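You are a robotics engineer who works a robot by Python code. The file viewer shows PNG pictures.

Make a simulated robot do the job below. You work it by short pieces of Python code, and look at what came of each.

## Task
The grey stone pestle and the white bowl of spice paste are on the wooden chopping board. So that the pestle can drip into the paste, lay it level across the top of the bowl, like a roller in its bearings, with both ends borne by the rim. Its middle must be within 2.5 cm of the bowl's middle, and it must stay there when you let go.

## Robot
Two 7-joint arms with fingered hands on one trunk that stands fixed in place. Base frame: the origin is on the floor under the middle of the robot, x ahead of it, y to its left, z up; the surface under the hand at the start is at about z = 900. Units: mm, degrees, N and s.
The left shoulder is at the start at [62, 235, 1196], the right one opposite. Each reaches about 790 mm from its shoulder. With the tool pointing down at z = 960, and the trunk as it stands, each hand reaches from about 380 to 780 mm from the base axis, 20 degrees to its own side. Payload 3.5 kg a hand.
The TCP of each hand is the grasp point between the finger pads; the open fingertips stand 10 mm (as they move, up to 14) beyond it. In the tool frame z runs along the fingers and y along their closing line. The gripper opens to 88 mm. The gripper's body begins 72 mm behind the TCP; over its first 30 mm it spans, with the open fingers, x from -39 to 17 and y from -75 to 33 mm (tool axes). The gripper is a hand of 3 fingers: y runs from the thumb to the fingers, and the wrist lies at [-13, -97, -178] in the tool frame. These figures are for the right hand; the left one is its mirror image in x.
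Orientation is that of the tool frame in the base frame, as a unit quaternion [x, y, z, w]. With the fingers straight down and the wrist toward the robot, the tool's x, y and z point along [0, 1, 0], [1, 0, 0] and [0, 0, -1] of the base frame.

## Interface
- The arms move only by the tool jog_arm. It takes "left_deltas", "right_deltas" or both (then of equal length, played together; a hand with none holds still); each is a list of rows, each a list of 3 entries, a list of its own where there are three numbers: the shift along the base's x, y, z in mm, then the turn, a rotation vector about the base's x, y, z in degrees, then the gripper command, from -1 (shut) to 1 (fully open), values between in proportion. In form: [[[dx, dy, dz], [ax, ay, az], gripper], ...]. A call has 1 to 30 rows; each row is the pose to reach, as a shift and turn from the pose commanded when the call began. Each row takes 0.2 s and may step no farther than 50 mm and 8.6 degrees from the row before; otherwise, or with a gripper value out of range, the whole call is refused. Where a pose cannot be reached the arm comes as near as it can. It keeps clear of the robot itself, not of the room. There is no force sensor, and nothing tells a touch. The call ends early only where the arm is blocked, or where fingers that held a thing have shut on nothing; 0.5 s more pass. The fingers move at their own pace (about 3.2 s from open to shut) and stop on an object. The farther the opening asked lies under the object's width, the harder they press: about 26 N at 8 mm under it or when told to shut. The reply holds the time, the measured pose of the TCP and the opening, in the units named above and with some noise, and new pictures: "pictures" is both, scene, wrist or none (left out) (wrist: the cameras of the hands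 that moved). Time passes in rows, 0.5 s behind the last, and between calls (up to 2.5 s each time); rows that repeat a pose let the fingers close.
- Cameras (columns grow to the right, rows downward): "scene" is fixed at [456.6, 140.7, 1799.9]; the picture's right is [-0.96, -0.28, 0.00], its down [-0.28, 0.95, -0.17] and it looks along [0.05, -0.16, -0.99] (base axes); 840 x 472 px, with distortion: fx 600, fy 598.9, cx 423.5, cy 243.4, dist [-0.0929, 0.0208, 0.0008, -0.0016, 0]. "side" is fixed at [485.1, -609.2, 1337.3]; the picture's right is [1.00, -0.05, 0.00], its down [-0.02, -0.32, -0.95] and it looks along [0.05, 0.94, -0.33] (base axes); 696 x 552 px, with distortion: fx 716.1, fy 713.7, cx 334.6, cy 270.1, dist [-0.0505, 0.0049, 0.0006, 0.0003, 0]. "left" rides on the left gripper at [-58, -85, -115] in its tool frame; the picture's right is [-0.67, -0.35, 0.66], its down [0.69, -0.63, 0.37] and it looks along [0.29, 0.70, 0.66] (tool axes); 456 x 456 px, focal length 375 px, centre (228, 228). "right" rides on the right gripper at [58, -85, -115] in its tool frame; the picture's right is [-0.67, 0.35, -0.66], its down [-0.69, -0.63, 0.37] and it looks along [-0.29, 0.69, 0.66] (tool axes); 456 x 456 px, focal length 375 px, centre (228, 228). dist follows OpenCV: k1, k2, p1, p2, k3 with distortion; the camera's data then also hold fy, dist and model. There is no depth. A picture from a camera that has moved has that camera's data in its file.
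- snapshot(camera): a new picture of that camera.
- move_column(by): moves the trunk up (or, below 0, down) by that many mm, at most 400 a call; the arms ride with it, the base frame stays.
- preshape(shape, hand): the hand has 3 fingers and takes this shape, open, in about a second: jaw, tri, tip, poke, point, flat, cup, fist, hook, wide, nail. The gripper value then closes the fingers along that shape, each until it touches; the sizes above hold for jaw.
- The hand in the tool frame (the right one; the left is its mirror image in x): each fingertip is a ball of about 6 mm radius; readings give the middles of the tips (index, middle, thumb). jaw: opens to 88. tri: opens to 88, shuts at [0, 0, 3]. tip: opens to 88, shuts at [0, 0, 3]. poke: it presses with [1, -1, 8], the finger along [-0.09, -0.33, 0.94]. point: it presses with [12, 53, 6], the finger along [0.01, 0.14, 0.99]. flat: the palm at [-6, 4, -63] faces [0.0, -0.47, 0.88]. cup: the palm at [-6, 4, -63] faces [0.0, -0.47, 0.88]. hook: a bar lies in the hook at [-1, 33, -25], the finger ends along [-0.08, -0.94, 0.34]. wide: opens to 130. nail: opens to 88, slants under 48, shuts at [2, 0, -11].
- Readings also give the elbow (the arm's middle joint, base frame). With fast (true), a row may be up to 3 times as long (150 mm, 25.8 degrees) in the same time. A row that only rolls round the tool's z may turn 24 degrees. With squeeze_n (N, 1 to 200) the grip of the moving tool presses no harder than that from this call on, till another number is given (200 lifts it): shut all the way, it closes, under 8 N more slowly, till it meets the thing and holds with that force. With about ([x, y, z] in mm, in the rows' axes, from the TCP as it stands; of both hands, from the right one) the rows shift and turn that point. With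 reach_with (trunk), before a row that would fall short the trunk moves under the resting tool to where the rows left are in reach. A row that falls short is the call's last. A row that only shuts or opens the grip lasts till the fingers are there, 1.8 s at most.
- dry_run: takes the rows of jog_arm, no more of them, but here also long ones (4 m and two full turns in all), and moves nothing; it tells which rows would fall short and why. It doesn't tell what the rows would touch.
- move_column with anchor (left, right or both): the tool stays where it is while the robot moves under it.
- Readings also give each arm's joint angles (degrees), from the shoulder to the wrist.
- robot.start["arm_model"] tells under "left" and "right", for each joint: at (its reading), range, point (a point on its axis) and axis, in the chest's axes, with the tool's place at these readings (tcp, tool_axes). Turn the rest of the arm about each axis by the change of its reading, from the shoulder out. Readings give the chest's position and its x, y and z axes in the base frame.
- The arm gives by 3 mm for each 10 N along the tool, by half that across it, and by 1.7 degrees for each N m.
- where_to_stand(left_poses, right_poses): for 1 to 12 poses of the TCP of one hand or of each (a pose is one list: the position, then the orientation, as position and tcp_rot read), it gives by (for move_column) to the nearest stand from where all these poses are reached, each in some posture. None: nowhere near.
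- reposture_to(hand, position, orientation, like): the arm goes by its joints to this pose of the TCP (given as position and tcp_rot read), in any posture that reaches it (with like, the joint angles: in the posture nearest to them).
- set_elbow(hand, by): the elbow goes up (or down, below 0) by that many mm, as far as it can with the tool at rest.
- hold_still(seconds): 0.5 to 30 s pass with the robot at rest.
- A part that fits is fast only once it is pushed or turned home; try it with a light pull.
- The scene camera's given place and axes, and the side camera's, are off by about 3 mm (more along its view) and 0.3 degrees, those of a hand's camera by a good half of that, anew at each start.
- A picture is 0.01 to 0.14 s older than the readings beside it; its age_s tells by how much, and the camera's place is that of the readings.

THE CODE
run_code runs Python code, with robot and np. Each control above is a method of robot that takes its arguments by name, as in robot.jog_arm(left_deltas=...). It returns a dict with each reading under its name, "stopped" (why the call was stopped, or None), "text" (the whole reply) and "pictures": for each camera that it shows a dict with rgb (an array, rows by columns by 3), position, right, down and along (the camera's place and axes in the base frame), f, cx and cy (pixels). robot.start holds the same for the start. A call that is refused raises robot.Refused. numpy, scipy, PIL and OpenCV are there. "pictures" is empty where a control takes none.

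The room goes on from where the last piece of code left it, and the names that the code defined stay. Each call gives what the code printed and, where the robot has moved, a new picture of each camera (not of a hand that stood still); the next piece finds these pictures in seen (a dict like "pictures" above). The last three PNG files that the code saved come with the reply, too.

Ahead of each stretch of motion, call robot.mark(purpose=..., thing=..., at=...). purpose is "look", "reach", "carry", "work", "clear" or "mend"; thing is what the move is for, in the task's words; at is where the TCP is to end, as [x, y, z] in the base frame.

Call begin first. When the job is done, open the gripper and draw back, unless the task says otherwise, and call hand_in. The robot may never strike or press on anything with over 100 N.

Request:
begin()

```text
The code runs in /workdir/runs/start0.
t: 0.0
left_position: [503.2, 224.3, 1196.4]
left_tcp_rot: [0.706, 0.708, -0.001, 0.0]
left_gripper_width: 87.5
left_shape: jaw
left_fingertips: [[-4.7, 48.4, 1.8], [8.6, 50.4, 4.1], [-0.4, -50.4, 1.0]]
left_joint angles: [88.7, 73.0, -46.7, 110.0, 114.3, -112.3, 92.4]
left_elbow: [256.6, 455.4, 1260.8]
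right_position: [385.3, -127.1, 1199.2]
right_tcp_rot: [0.706, 0.708, -0.001, -0.001]
right_gripper_width: 87.7
right_shape: jaw
right_fingertips: [[5.1, 48.9, 2.0], [-10.0, 50.1, 2.6], [0.8, -50.3, 1.2]]
right_joint angles: [113.8, 71.1, -64.4, 130.7, 127.0, -112.8, 123.0]
right_elbow: [254.6, -423.6, 1340.3]
trunk travel left (down, up): [-259.0, 196.0]
chest position: [3.8, 0.5, 1182.6]
chest axes: [[0.9945, 0.0, -0.1051], [0.0, 1.0, -0.0003], [0.1051, 0.0003, 0.9945]]
at 0 s; pictures: scene, right, left, side
```

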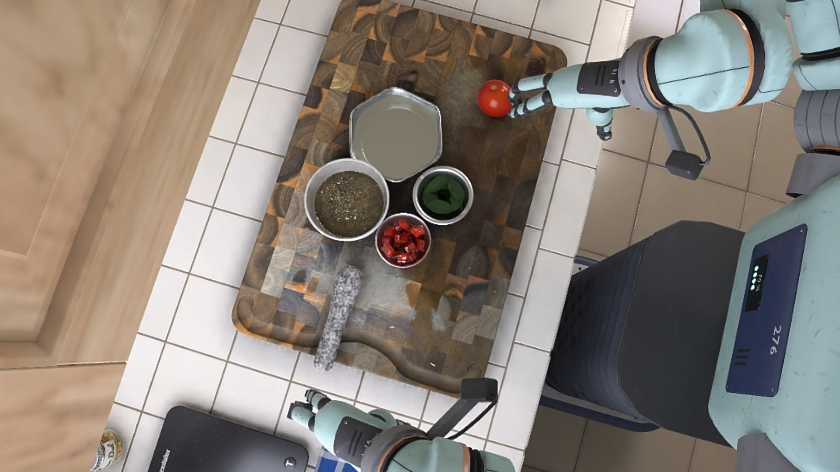

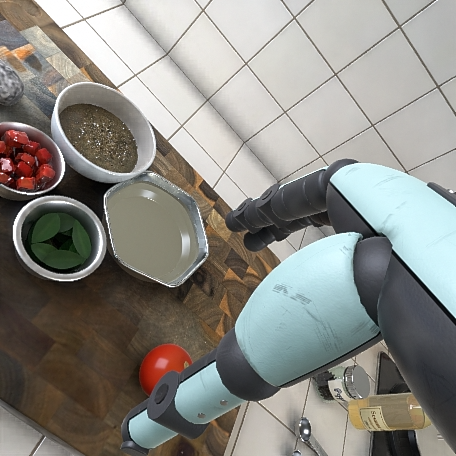

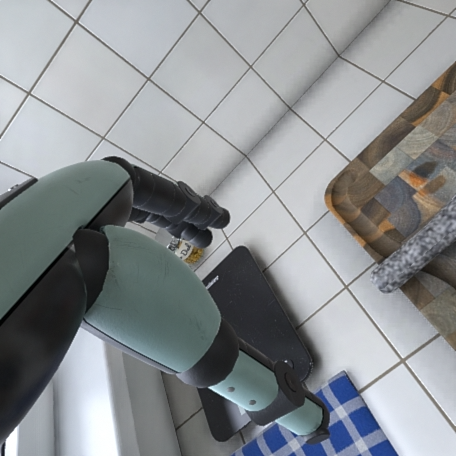

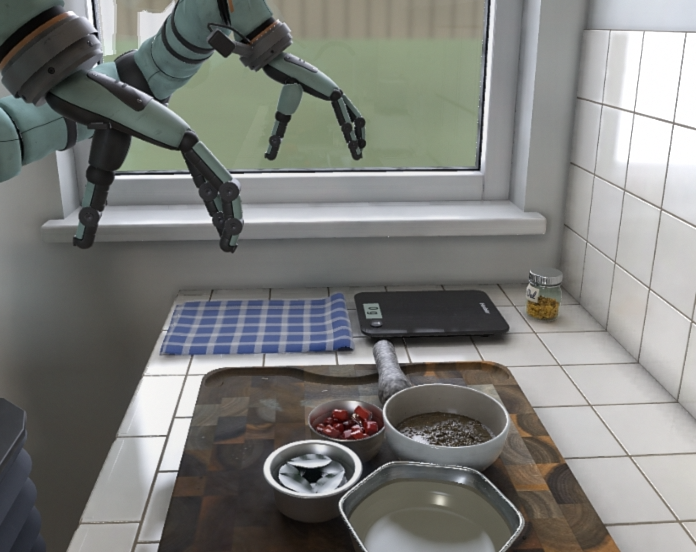

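```python
import cv2
from PIL import Image
S=robot.start
print(S.keys())
P=S['pictures']
for k,v in P.items():
    print(k,{a:(b if a!='rgb' else b.shape) for a,b in v.items()})
def crop(p,x0,y0,x1,y1,s,name):
    im=Image.fromarray(p['rgb'][y0:y1,x0:x1]).resize(((x1-x0)*s,(y1-y0)*s),Image.BICUBIC)
    im.save(name)
crop(P['scene'],280,140,440,390,5,'a.png')
crop(P['side'],330,320,530,490,5,'b.png')
crop(P['left'],336,160,456,320,6,'c.png')
print(S['arm_model'])
```

```text
dict_keys(['stopped', 'text', 't', 'left_position', 'left_tcp_rot', 'left_gripper_width', 'left_shape', 'left_fingertips', 'left_joint angles', 'left_elbow', 'right_position', 'right_tcp_rot', 'right_gripper_width', 'right_shape', 'right_fingertips', 'right_joint angles', 'right_elbow', 'trunk travel left (down, up)', 'chest position', 'chest axes', 'pictures', 'arm_model'])
scene {'position': array([ 456.6,  140.7, 1799.9]), 'right': array([-0.9595, -0.2816,  0.    ]), 'down': array([-0.2775,  0.9456, -0.1696]), 'along': array([ 0.0478, -0.1627, -0.9855]), 'f': 600.0, 'cx': 423.5, 'cy': 243.4, 'fy': 598.9, 'dist': array([-0.0929,  0.0208,  0.0008, -0.0016,  0.    ]), 'model': 'radial', 'age_s': 0.043, 'rgb': (472, 840, 3)}
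right {'position': array([ 298.5,  -69.4, 1314.5]), 'right': array([ 0.351 , -0.6683,  0.6558]), 'down': array([-0.6276, -0.6877, -0.3649]), 'along': array([ 0.6949, -0.2835, -0.6608]), 'f': 375.4, 'cx': 228.0, 'cy': 228.0, 'age_s': 0.029, 'rgb': (456, 456, 3)}
left {'position': array([ 417.3,  165.2, 1309. ]), 'right': array([-0.3483, -0.6714, -0.6541]), 'down': array([-0.6305,  0.6842, -0.3666]), 'along': array([ 0.6937,  0.2847, -0.6617]), 'f': 375.4, 'cx': 228.0, 'cy': 228.0, 'age_s': 0.037, 'rgb': (456, 456, 3)}
side {'position': array([ 485.1, -609.2, 1337.3]), 'right': array([ 0.9986, -0.0535,  0.    ]), 'down': array([-0.0174, -0.3248, -0.9456]), 'along': array([ 0.0506,  0.9443, -0.3253]), 'f': 716.1, 'cx': 334.6, 'cy': 270.1, 'fy': 713.7, 'dist': array([-0.0505,  0.0049,  0.0006,  0.0003,  0.    ]), 'model': 'radial', 'age_s': 0.033, 'rgb': (552, 696, 3)}
{'left': {'at': [88.67, 73.01, -46.75, 109.99, 114.35, -112.31, 92.44], 'range': [[-66.0, 170.0], [-23.0, 147.0], [-147.0, 147.0], [2.0, 144.0], [-164.0, 164.0], [-164.0, 164.0], [-172.0, 172.0]], 'point': [[36.7, 172.6, 1.0], [56.5, 234.3, 19.7], [107.2, 306.0, 40.8], [243.2, 456.4, 105.1], [300.0, 396.7, 154.2], [375.5, 236.2, 233.9], [413.1, 236.2, 193.8]], 'axis': [[0.0008, -0.9553, -0.2958], [0.0206, -0.2957, 0.9551], [-0.5609, -0.7942, -0.2338], [0.5521, -0.1484, -0.8205], [-0.388, 0.8253, -0.4103], [-0.9734, 0.0359, -0.2264], [-0.6836, -0.0003, 0.7299]], 'slides': [False, False, False, False, False, False, False], 'tcp': [490.8, 223.6, 67.4], 'tool_axes': [[-0.0009, 1.0, -0.0005], [0.9943, 0.0009, 0.1067], [0.1067, -0.0004, -0.9943]]}, 'right': {'at': [113.85, 71.11, -64.41, 130.7, 127.03, -112.78, 122.97], 'range': [[-66.0, 170.0], [-23.0, 147.0], [-147.0, 147.0], [2.0, 144.0], [-164.0, 164.0], [-164.0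, 164.0], [-172.0, 172.0]], 'point': [[36.7, -173.4, 0.9], [54.8, -232.5, 27.6], [103.4, -295.9, 69.9], [230.8, -423.3, 183.0], [253.8, -334.1, 209.7], [258.0, -140.4, 224.7], [295.6, -140.3, 184.5]], 'axis': [[-0.0008, -0.9554, 0.2952], [0.4067, -0.27, -0.8728], [0.5373, -0.7019, 0.4675], [-0.6859, -0.0411, 0.7265], [0.0217, 0.9968, 0.0769], [0.8714, 0.4727, 0.1315], [0.6835, 0.0012, -0.7299]], 'slides': [False, False, False, False, False, False, False], 'tcp': [373.3, -127.5, 58.2], 'tool_axes': [[-0.0017, 1.0, 0.0001], [0.9943, 0.0017, 0.1066], [0.1066, 0.0002, -0.9943]]}}
at 0 s; pictures: a.png, b.png, c.png
```

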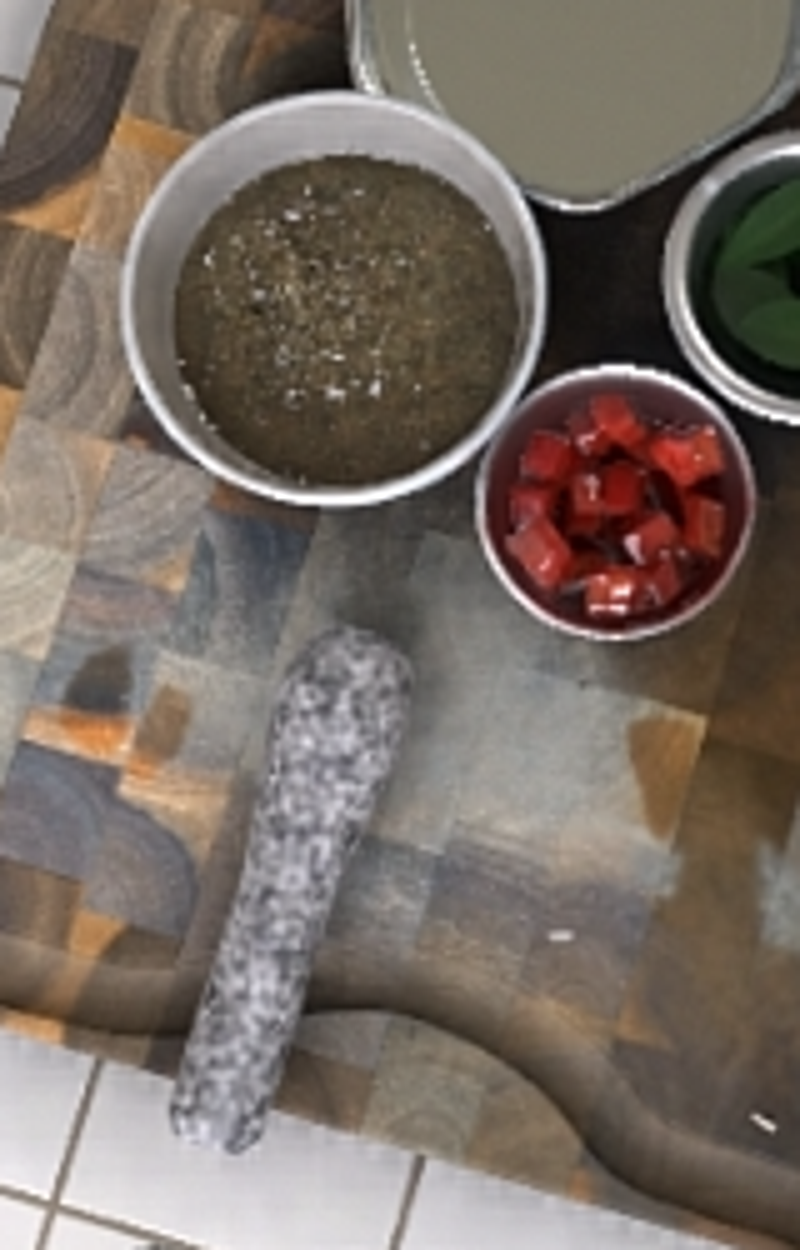

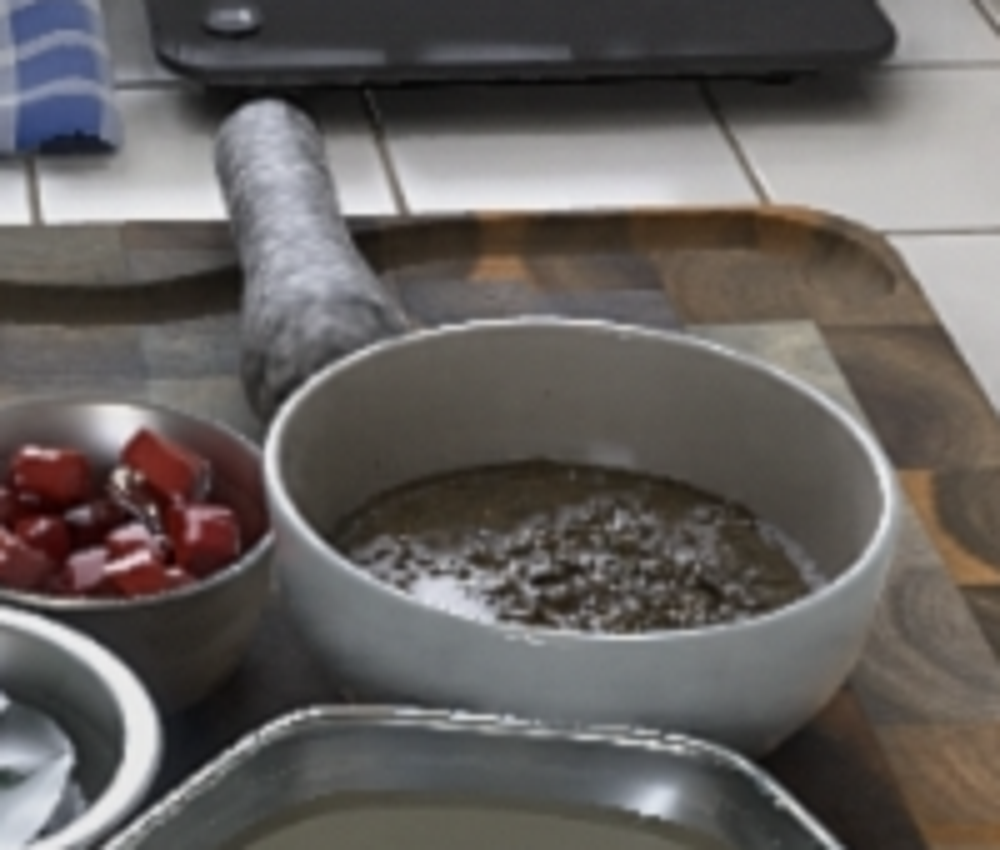

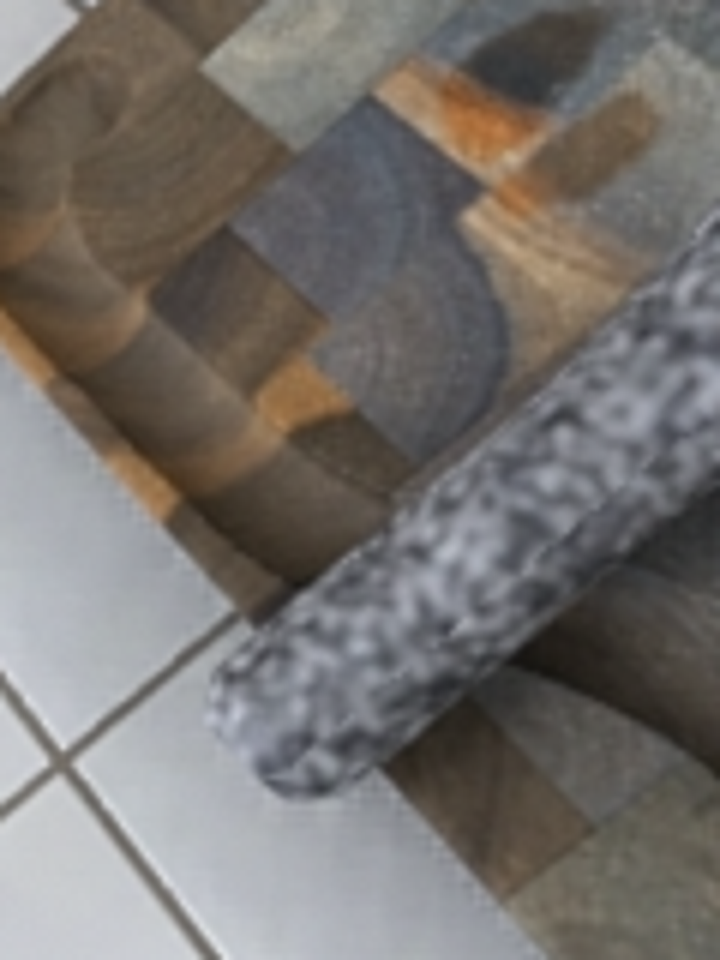

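```python
from scipy.optimize import least_squares
from scipy.spatial.transform import Rotation as Rot
def Kd(p):
    K=np.array([[p['f'],0,p['cx']],[0,p.get('fy',p['f']),p['cy']],[0,0,1.]])
    return K,np.array(p.get('dist',np.zeros(5)),float)
def RM(p): return np.array([p['right'],p['down'],p['along']],float)
def proj(p,X):
    X=np.atleast_2d(np.array(X,float)); K,d=Kd(p)
    c=(X-p['position'])@RM(p).T
    return cv2.projectPoints(c,np.zeros(3),np.zeros(3),K,d)[0].reshape(-1,2)
def ray(p,uv):
    K,d=Kd(p)
    n=cv2.undistortPoints(np.array(uv,float).reshape(-1,1,2),K,d).reshape(-1,2)
    r=np.c_[n,np.ones(len(n))]@RM(p)
    return r/np.linalg.norm(r,axis=1,keepdims=True)
def onz(p,uv,z):
    r=ray(p,uv); o=np.array(p['position'])
    return o+r*((z-o[2])/r[:,2])[:,None]
def tri(obs):
    A=np.zeros((3,3));b=np.zeros(3)
    for p,uv in obs:
        r=ray(p,uv)[0];M=np.eye(3)-np.outer(r,r);A+=M;b+=M@p['position']
    X=np.linalg.solve(A,b)
    return X,[np.round(proj(p,X)[0]-uv,1) for p,uv in obs]
def un(pts,x0,y0,s): return (np.array(pts,float)+.5)/s-.5+[x0,y0]
np.set_printoptions(precision=1,suppress=True)
crop(P['right'],0,40,180,200,5,'a.png')
# board texture points
sc=lambda q:un(q,280,140,5); sd=lambda q:un(q,330,320,5); lf=lambda q:un(q,336,160,6)
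print(tri([(P['scene'],sc((20,742))),(P['left'],lf((372,93)))]))
print(tri([(P['scene'],sc((125,770))),(P['left'],lf((488,190)))]))
print(tri([(P['scene'],sc((83,910))),(P['left'],lf((300,357)))]))
print(tri([(P['scene'],sc((212,1150))),(P['left'],lf((250,765))),(P['side'],sd((268,140)))]))
rim_sc=sc([(128,310),(160,195),(240,118),(340,95),(440,125),(515,200),(540,290),(510,405),(440,470),(330,498),(220,470),(150,395)])
rim_sd=sd([(270,460),(310,385),(410,338),(540,320),(680,340),(800,390),(875,455),(888,510),(840,580),(720,628),(600,640),(450,622),(320,555)])
for z in range(950,1010,10):
    out=[]
    for p,uv in ((P['scene'],rim_sc),(P['side'],rim_sd)):
        q=onz(p,uv,z)
        r=least_squares(lambda c:np.linalg.norm(q[:,:2]-c[:2],axis=1)-c[2],[600,0,50])
        out.append((r.x,round(r.fun.std(),2)))
    print(z,out)
crop(P['scene'],220,220,400,400,5,'b.png')
```

```text
(array([674.2, 118.1, 937. ]), [array([ 0. , -0.1]), array([-0.1,  0.1])])
(array([642.2, 117.9, 938.5]), [array([-0.3,  0.4]), array([ 0.6, -0.4])])
(array([640.8, 159.4, 940.4]), [array([-0.2,  0.3]), array([ 0.4, -0.3])])
(array([586.6, 211.7, 948.2]), [array([-2.1, -0.8]), array([-1.1, -0.8]), array([-3.3,  0.7])])
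950 [(array([624.5, -31.5,  60.6]), np.float64(0.51)), (array([635.6,  44.8,  64.8]), np.float64(0.87))]
960 [(array([622.5, -29.5,  59.9]), np.float64(0.5)), (array([631.7,  27.9,  63.1]), np.float64(0.85))]
970 [(array([620.6, -27.4,  59.2]), np.float64(0.5)), (array([627.9,  11. ,  61.5]), np.float64(0.83))]
980 [(array([618.6, -25.4,  58.5]), np.float64(0.49)), (array([624. ,  -5.9,  59.8]), np.float64(0.8))]
990 [(array([616.6, -23.4,  57.7]), np.float64(0.49)), (array([620.1, -22.8,  58.1]), np.float64(0.78))]
1000 [(array([614.6, -21.4,  57. ]), np.float64(0.48)), (array([616.2, -39.7,  56.4]), np.float64(0.76))]
at 0 s; pictures: a.png, b.png
```

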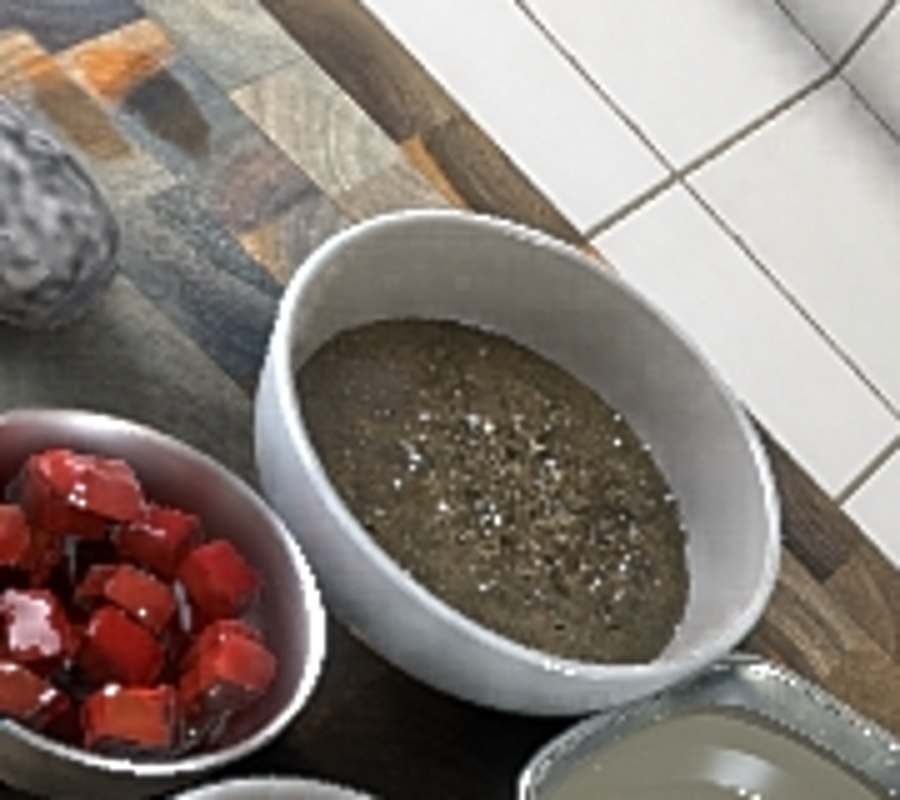

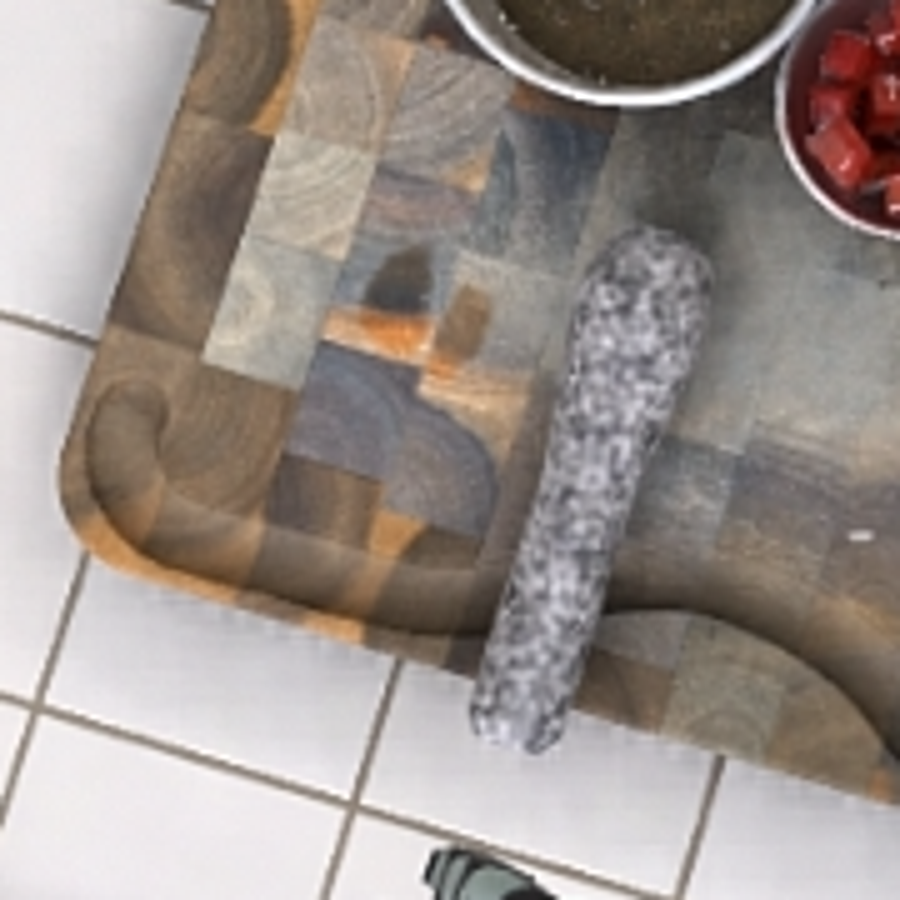

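```python
rt=lambda q:un(q,0,40,5)
rim_rt=rt([(282,340),(300,280),(350,232),(425,215),(520,232),(610,275),(690,345),(745,425),(772,520),(755,600),(700,655),(610,674),(520,655),(420,595),(340,510),(295,420)])
for z in (980,985,990,995):
    out=[]
    for p,uv in ((P['scene'],rim_sc),(P['side'],rim_sd),(P['right'],rim_rt)):
        q=onz(p,uv,z)
        r=least_squares(lambda c:np.linalg.norm(q[:,:2]-c[:2],axis=1)-c[2],[600,0,50])
        out.append((r.x,round(float(r.fun.std()),2)))
    print(z,out)
# rectified top view
def rect(p,z,xr,yr,s=5):
    xs=np.arange(xr[1],xr[0],-1/s); ys=np.arange(yr[1],yr[0],-1/s)
    X,Y=np.meshgrid(xs,ys,indexing='ij')
    uv=proj(p,np.c_[X.ravel(),Y.ravel(),np.full(X.size,z)]).reshape(*X.shape,2).astype(np.float32)
    im=cv2.remap(p['rgb'],uv[...,0],uv[...,1],cv2.INTER_CUBIC)
    im=np.ascontiguousarray(im)
    for x in range(int(np.ceil(xr[0]/10))*10,xr[1],10):
        r=int((xr[1]-x)*s); cv2.line(im,(0,r),(12,r),(255,255,0),1); cv2.putText(im,str(x),(14,r+4),0,.4,(255,255,0),1)
        for y in range(int(np.ceil(yr[0]/10))*10,yr[1],10):
            cv2.circle(im,(int((yr[1]-y)*s),r),1,(255,0,0),-1)
    for y in range(int(np.ceil(yr[0]/10))*10,yr[1],10):
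        c=int((yr[1]-y)*s); cv2.line(im,(c,0),(c,12),(255,255,0),1); cv2.putText(im,str(y),(c-12,26),0,.4,(255,255,0),1)
    return im
ims=[robot.snapshot(camera='scene') for i in range(6)]
print(type(ims[0]),ims[0].keys())
av=dict(P['scene']); av['rgb']=np.mean([i['pictures']['scene']['rgb'] for i in ims],0).astype(np.uint8)
Image.fromarray(rect(av,955,(540,660),(30,230),6)).save('a.png')
Image.fromarray(rect(P['left'],953,(540,660),(30,230),6)).save('b.png')
Image.fromarray(rect(av,990,(530,700),(-110,70),6)).save('c.png')
```

```text
980 [(array([618.6, -25.4,  58.5]), 0.49), (array([624. ,  -5.9,  59.8]), 0.8), (array([624.7, -21. ,  59.4]), 0.42)]
985 [(array([617.6, -24.4,  58.1]), 0.49), (array([622. , -14.3,  58.9]), 0.79), (array([619.8, -21.8,  58.6]), 0.41)]
990 [(array([616.6, -23.4,  57.7]), 0.49), (array([620.1, -22.8,  58.1]), 0.78), (array([615. , -22.5,  57.7]), 0.41)]
995 [(array([615.6, -22.4,  57.4]), 0.48), (array([618.1, -31.2,  57.3]), 0.77), (array([610.1, -23.2,  56.8]), 0.4)]
<class 'dict'> dict_keys(['stopped', 'text', 'taken', 'pictures'])
at 0 s; pictures: a.png, b.png, c.png
```

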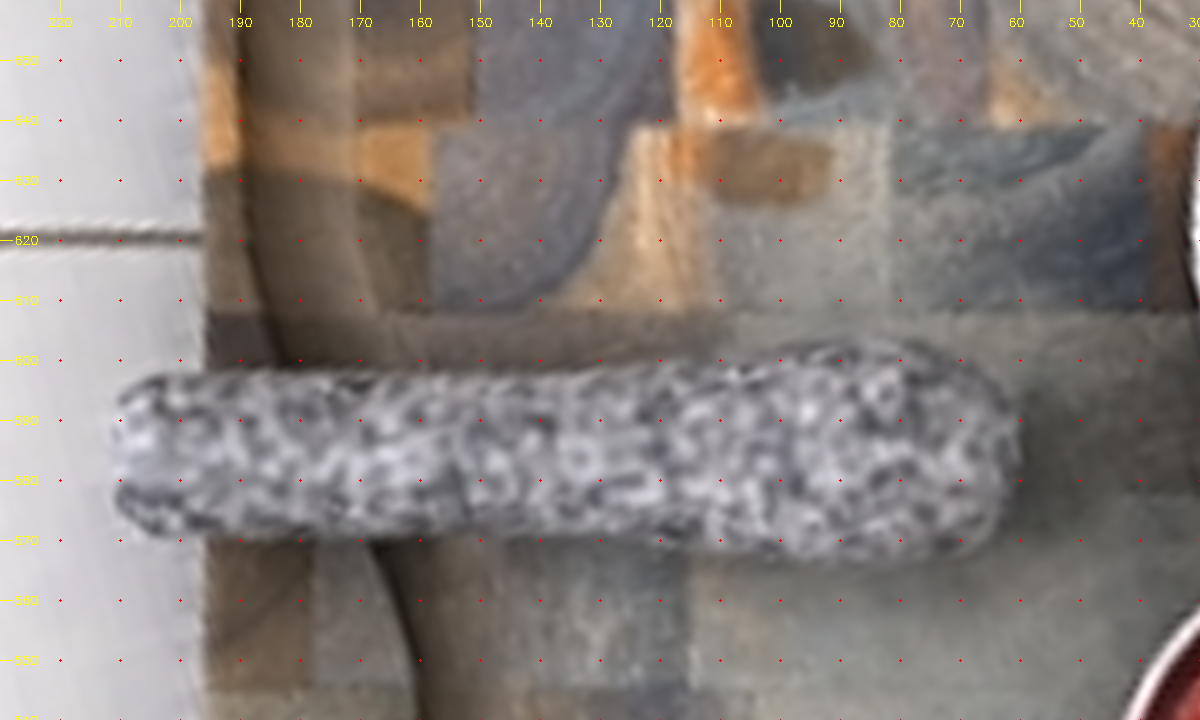

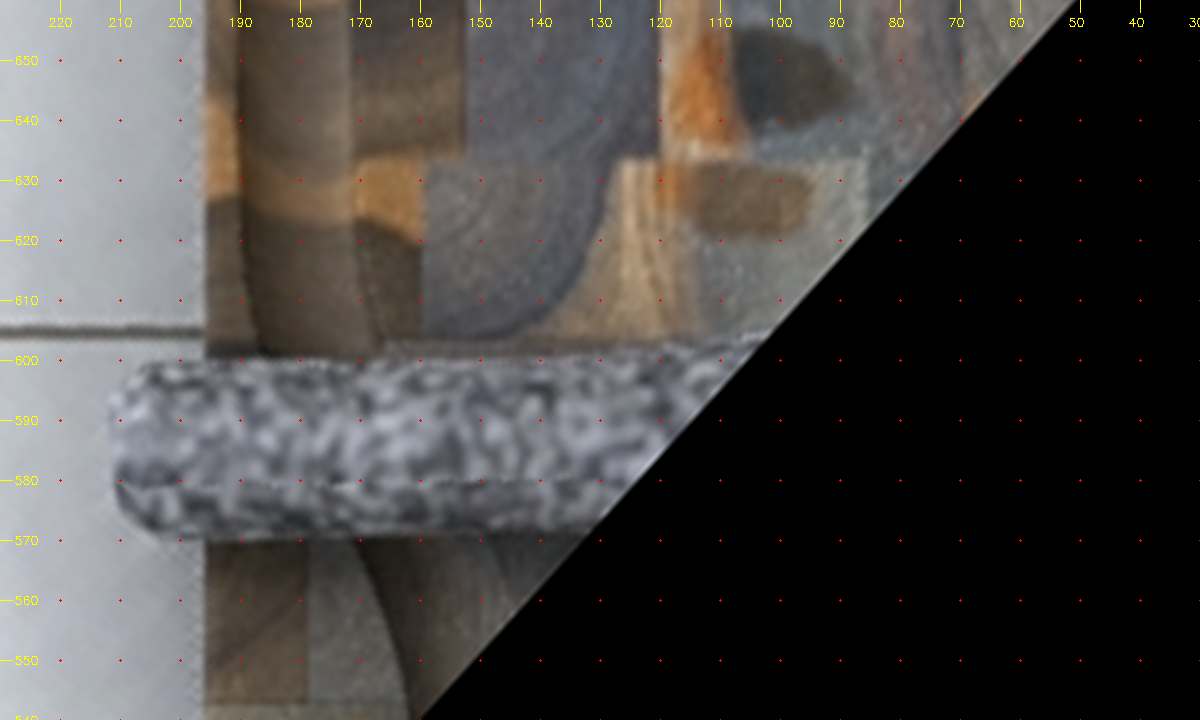

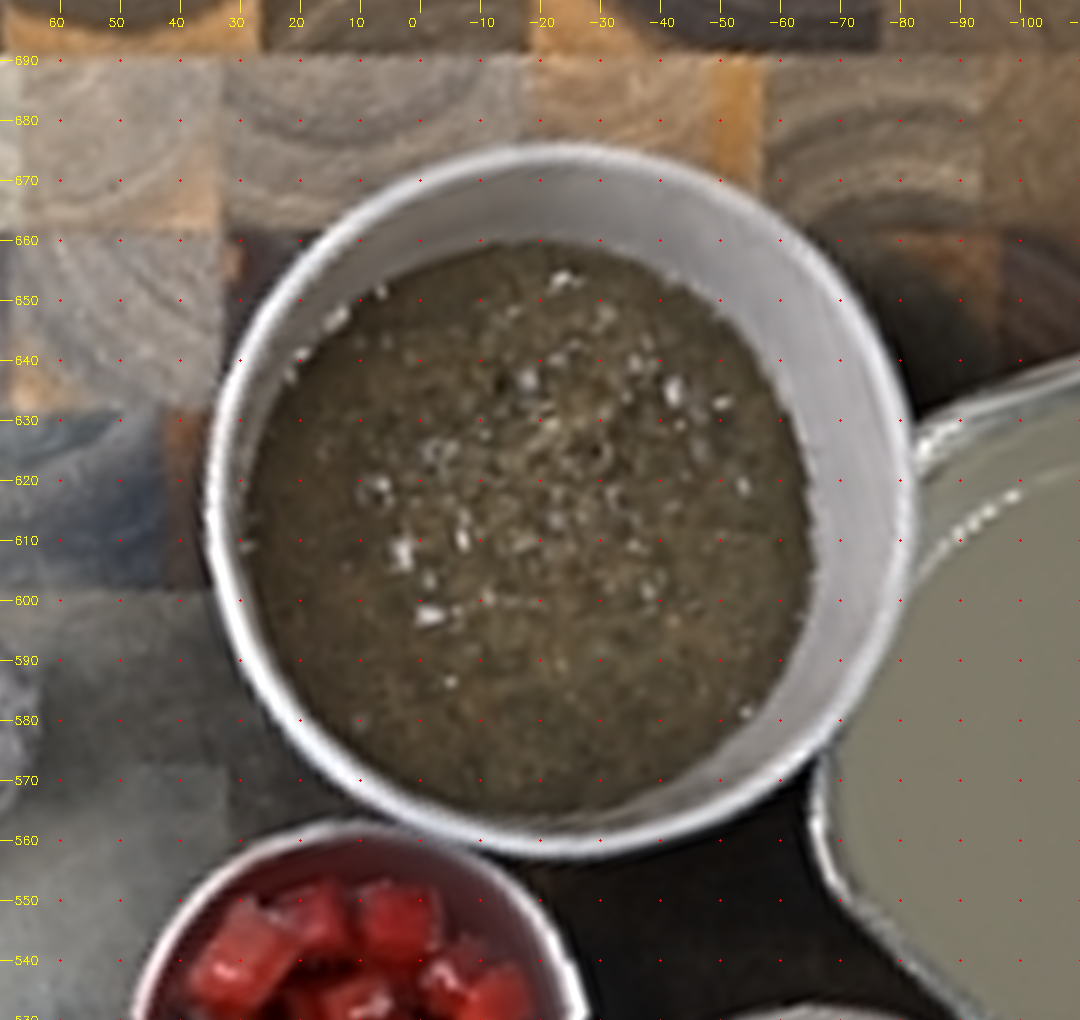

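```python
ys=np.array([60,62,66.7,73.3,83,95,105,115,125,135,150,200,206,210,211.5]); ds=np.array([0,16,26,33.4,36.6,35.5,33,30.8,28.8,27.5,26.8,27,24,16,0])
yy=np.linspace(60,211.5,500); A=np.pi*np.interp(yy,ys,ds)**2/4
print('com',(A*yy).sum()/A.sum(),'vol',A.mean()*151.5/1000)
G=lambda w: float(np.clip(w/44-1,-1,1))
cur=np.array(S['left_position'],float)
grasp=np.array([585,126,955.5]); place=np.array([616.5,-33,1008])
rows=[[list(map(float,t-cur)),[0,0,0],G(56)] for t in (grasp+[0,0,60],grasp,grasp+[0,0,90],place+[0,0,35],place,place+[0,0,90])]
print(robot.dry_run(left_deltas=rows)['text'])
```

```text
com 128.31867093108994 vol 99.73554695942016
every row is in reach
left fingertips at the last pose, as now bent (base frame): [[664.0, -38.0, 1097.0], [665.0, -24.0, 1096.0], [565.0, -33.0, 1098.0]]
at 0 s; pictures: scene, side
```

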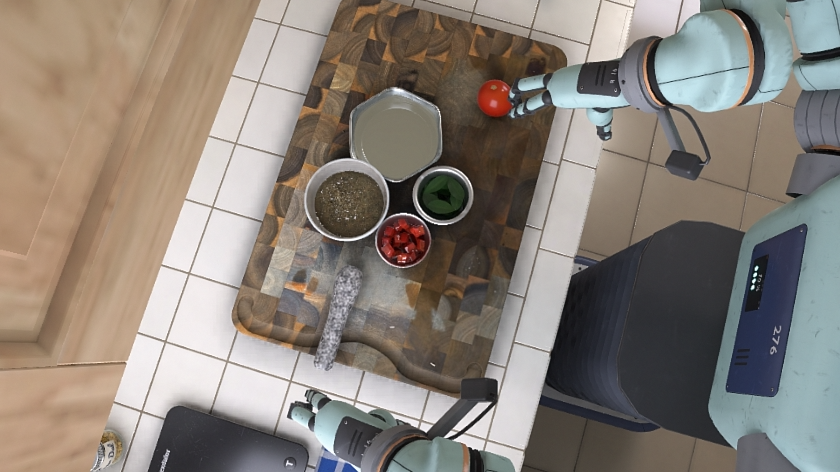

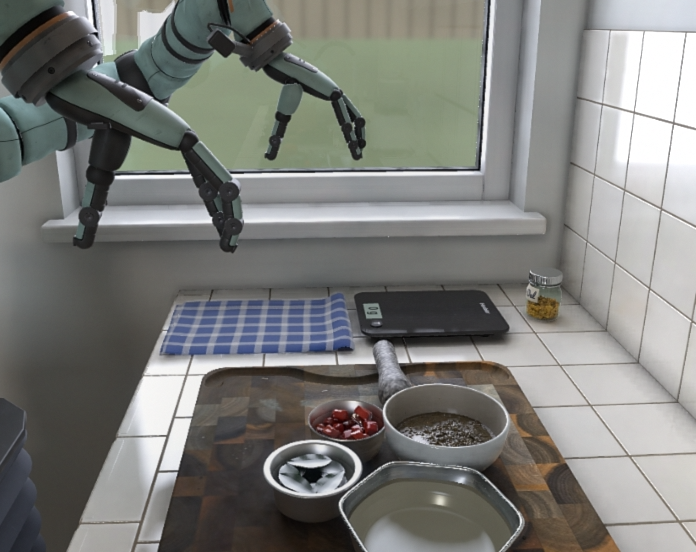

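```python
cmd=np.array(S['left_position'],float)
def ease(n):
    t=np.arange(1,n+1)/n
    return 3*t**2-2*t**3
def bez(ctrl,s):
    pts=[np.array(c,float) for c in ctrl]
    while len(pts)>1: pts=[a*(1-s)+b*s for a,b in zip(pts,pts[1:])]
    return pts[0]
def go(pts,g,rots=None,**kw):
    global cmd,last
    n=len(pts)
    gs=g if np.ndim(g) else [g]*n
    rots=rots if rots is not None else [[0,0,0]]*n
    rows=[[list(map(float,np.array(p)-cmd)),list(map(float,r)),float(gi)] for p,r,gi in zip(pts,rots,gs)]
    last=robot.jog_arm(left_deltas=rows,**kw)
    cmd=np.array(pts[-1],float)
    print(last['stopped']); print(last['text'])
    return last
grasp=np.array([585,128,955.5])
robot.mark(purpose='reach',thing='grey stone pestle',at=grasp.tolist())
pre=np.array([585,128,1005.])
go([bez([cmd,[585,128,1110],pre],s) for s in ease(11)],G(58));
```

```text
None
t: 3.2
left_position: [582.2, 128.9, 1005.7]
left_tcp_rot: [0.706, 0.708, -0.001, 0.0]
left_gripper_width: 59.8
left_shape: jaw
left_fingertips: [[-5.3, 33.8, 3.8], [9.6, 34.9, 2.4], [0.1, -36.0, 3.2]]
left_joint angles: [75.0, 47.8, -57.5, 97.2, 78.7, -96.1, 92.0]
left_elbow: [326.6, 379.1, 1152.6]
right_position: [385.1, -126.7, 1199.4]
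right_tcp_rot: [0.706, 0.708, -0.001, -0.001]
right_gripper_width: 87.4
right_shape: jaw
right_fingertips: [[5.1, 48.9, 2.0], [-10.0, 50.1, 2.6], [0.8, -50.3, 1.2]]
right_joint angles: [113.9, 71.2, -64.4, 130.7, 127.2, -112.8, 122.9]
right_elbow: [254.6, -423.6, 1340.3]
left joints allow a turn about the tool's z of: [120.0, -100.0]
trunk travel left (down, up): [-259.0, 196.0]
chest position: [4.3, -0.0, 1182.6]
chest axes: [[0.9944, 0.0, -0.1054], [0.0, 1.0, 0.0001], [0.1054, -0.0001, 0.9944]]
at 3 s; pictures: scene, left, side
```

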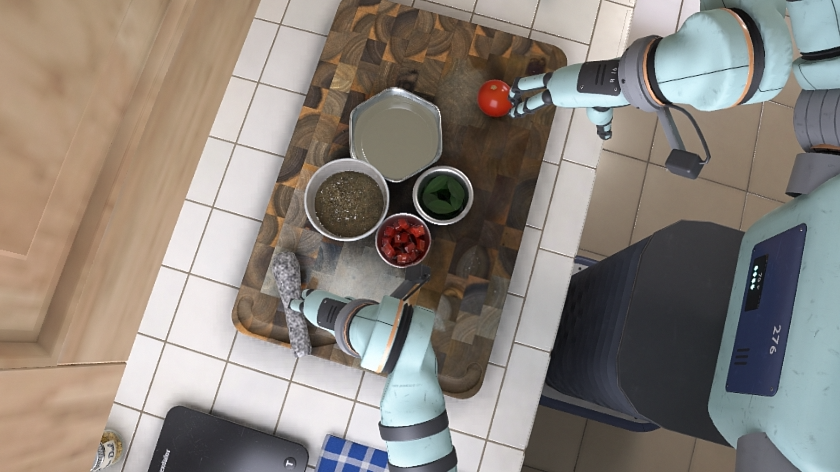

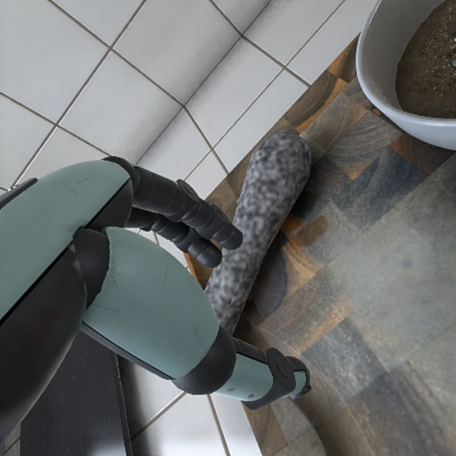

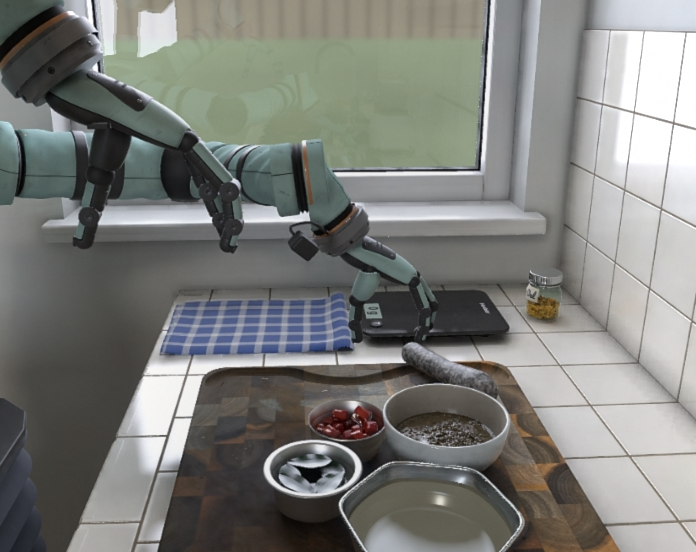

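```python
prev=dict(seen)
def snap(c,n=4):
    L=[robot.snapshot(camera=c) for i in range(n)]
    p=dict(L[-1]['pictures'][c]); p['rgb']=np.mean([l['pictures'][c]['rgb'] for l in L],0).astype(np.uint8)
    print(L[-1]['text'][:300]); return p
a=snap('scene'); l=snap('left'); s=snap('side')
print(l['position'])
Image.fromarray(rect(prev['scene'],954,(590,740),(30,230),6)).save('a.png')
Image.fromarray(rect(a,954,(590,740),(30,230),6)).save('b.png')
Image.fromarray(rect(l,954,(590,740),(30,230),6)).save('c.png')
```

```text
taken
taken
taken
[ 497.2   71.  1119.8]
at 3 s; pictures: a.png, b.png, c.png
```

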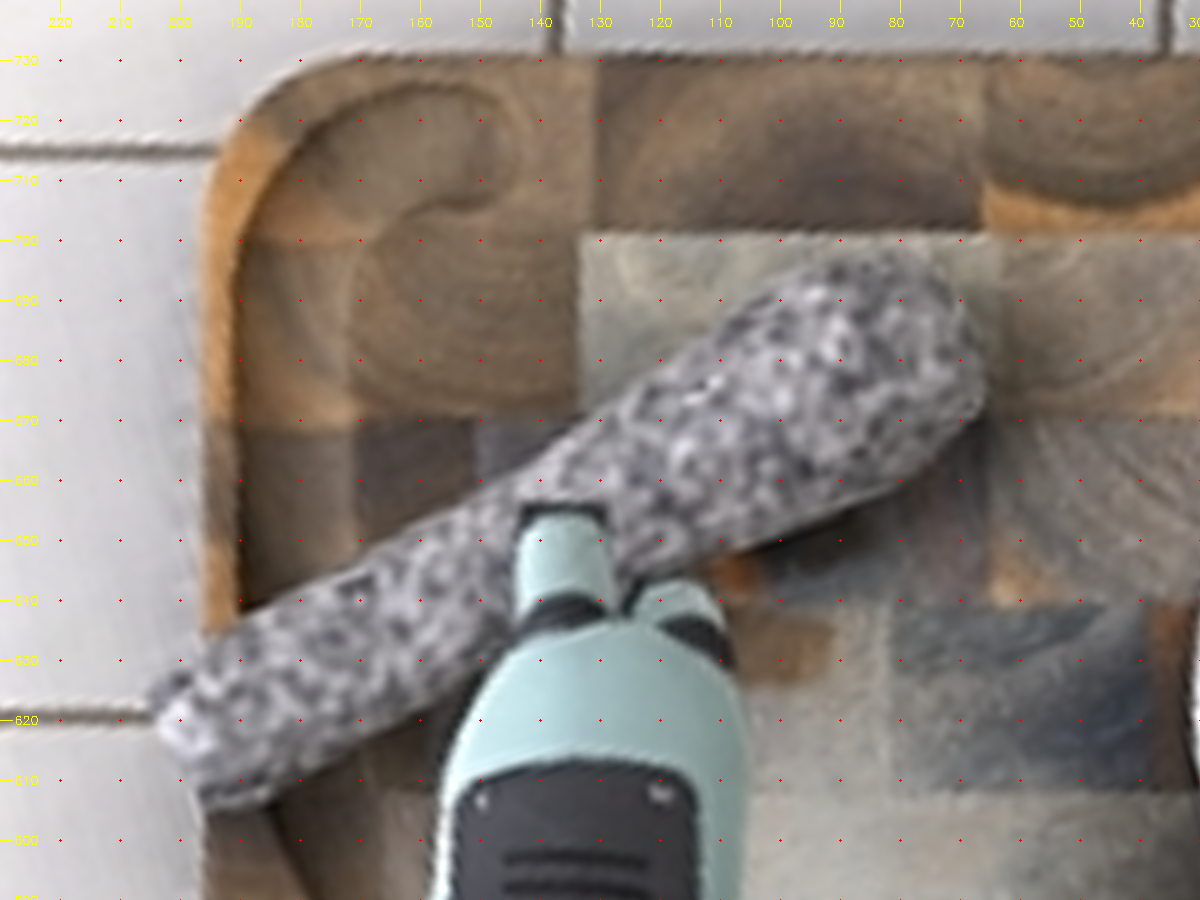

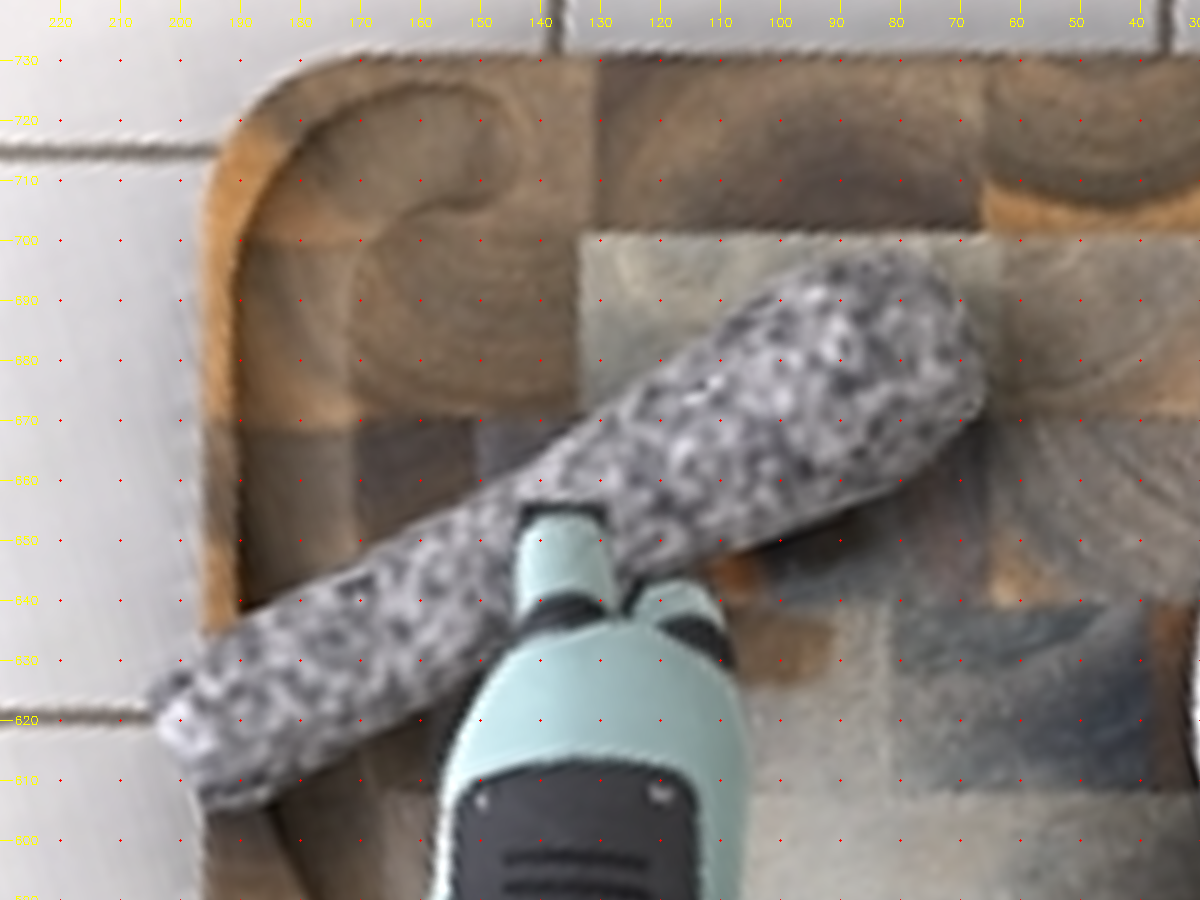

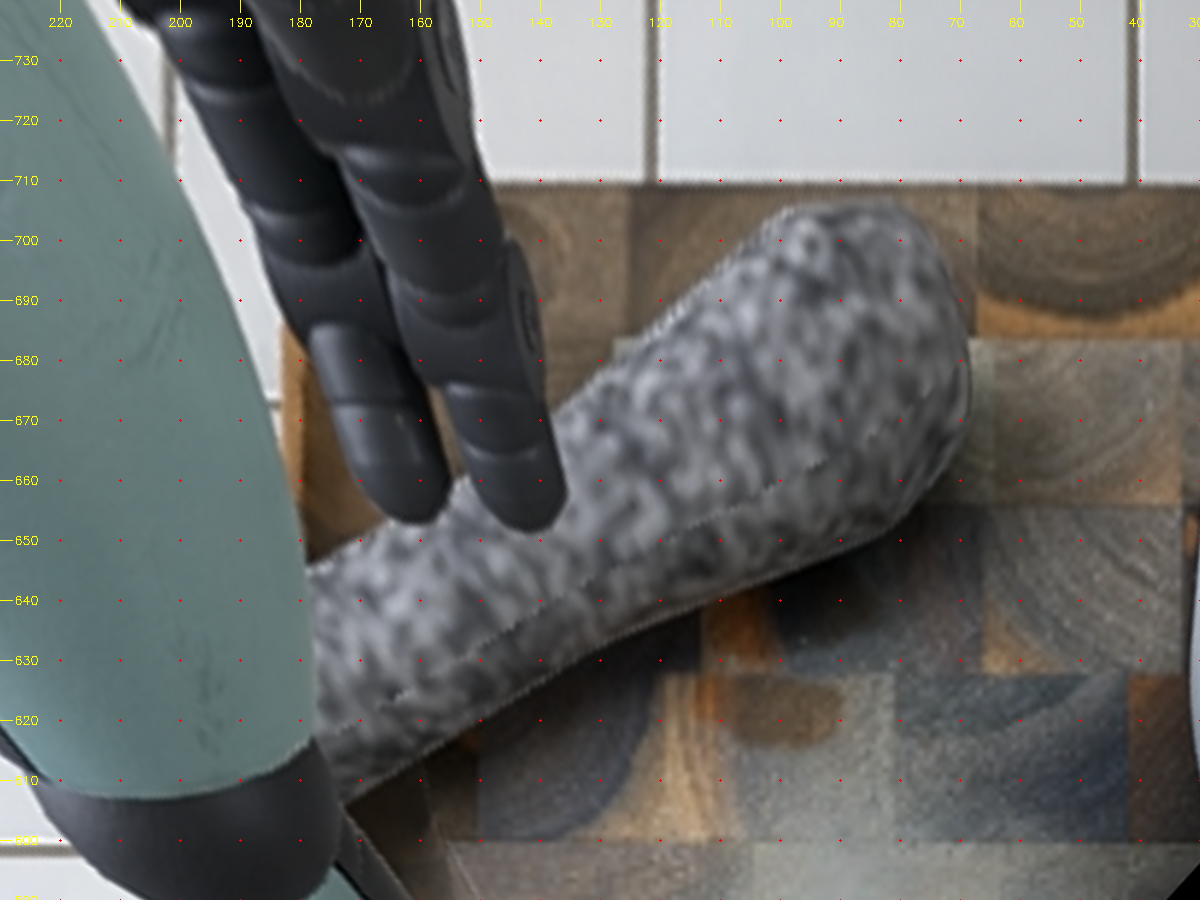

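```python
from scipy.ndimage import map_coordinates, gaussian_filter
# pestle model: s from COM toward the handle (+), radius
ps=ys-128; pr=ds/2
def surf(C,yaw,pitch,roll,ss,th):
    R=Rot.from_euler('ZXY',[yaw,pitch,roll],degrees=True).as_matrix()
    r=np.interp(ss,ps,pr)
    loc=np.c_[r*np.sin(th),ss,r*np.cos(th)]
    return loc@R.T+C
def samp(p,X,sig=.6):
    g=gaussian_filter(p['rgb'].astype(float).mean(2),sig); uv=proj(p,X)
    return map_coordinates(g,[uv[:,1],uv[:,0]],order=1)
ss,th=[v.ravel() for v in np.meshgrid(np.r_[np.arange(-62,-8,1.),np.arange(28,80,1.)],np.radians(np.arange(-65,50,6)))]
C0=np.array([584.7,128,954]); ref=samp(av,surf(C0,0,-2.4,0,ss,th)); nz=lambda v:(v-v.mean())/v.std()
best=[]
for yaw in range(24,34,2):
  for x in range(650,660,2):
    for y in range(124,133,2):
        best.append((np.mean(nz(ref)*nz(samp(a,surf(np.array([x,y,954]),yaw,-2.4,0,ss,th)))),x,y,yaw))
b=max(best);print(b)
r=least_squares(lambda v:nz(ref)-nz(samp(a,surf(np.array([v[0],v[1],954]),v[2],-2.4,v[3],ss,th))),[*b[1:],0],diff_step=1e-4)
print(r.x,1-np.mean(r.fun**2)/2)
def overlay(p,C,yaw,pitch,box,s,extra=None):
    x0,y0,x1,y1=box
    im=np.array(Image.fromarray(p['rgb'][y0:y1,x0:x1]).resize(((x1-x0)*s,(y1-y0)*s),Image.BICUBIC))
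    m=np.zeros(im.shape[:2],np.uint8); t=np.linspace(0,2*np.pi,40); S_=np.linspace(ps[0],ps[-1],70)
    rings=[(proj(p,surf(np.array(C),yaw,pitch,0,np.full(40,q),t))-[x0,y0]+.5)*s-.5 for q in S_]
    for u,v in zip(rings,rings[1:]): cv2.fillConvexPoly(m,cv2.convexHull(np.round(np.r_[u,v]).astype(np.int32)),255)
    cs,_=cv2.findContours(m,cv2.RETR_EXTERNAL,cv2.CHAIN_APPROX_NONE); cv2.drawContours(im,cs,-1,(0,255,0),1)
    if extra is not None:
        for q in (proj(p,extra)-[x0,y0]+.5)*s-.5: cv2.circle(im,(int(round(q[0])),int(round(q[1]))),1,(255,0,0),-1)
    return Image.fromarray(im)
C1=np.array([r.x[0],r.x[1],954]); yaw1=r.x[2]
t=np.linspace(0,2*np.pi,90); rim=np.c_[616.5+57.7*np.cos(t),-23+57.7*np.sin(t),np.full(90,989.5)]
overlay(a,C1,yaw1,-2.4,(250,150,400,370),5,rim).save('a.png')
overlay(l,C1,yaw1,-2.4,(150,0,456,400),3,rim).save('b.png')
overlay(s,C1,yaw1,-2.4,(370,320,530,470),6,rim).save('c.png')
```

```text
(np.float64(0.5157273680665602), 652, 128, 28)
[655.1 129.3  28.6 -18.2] 0.5796058946489946
at 3 s; pictures: a.png, b.png, c.png
```

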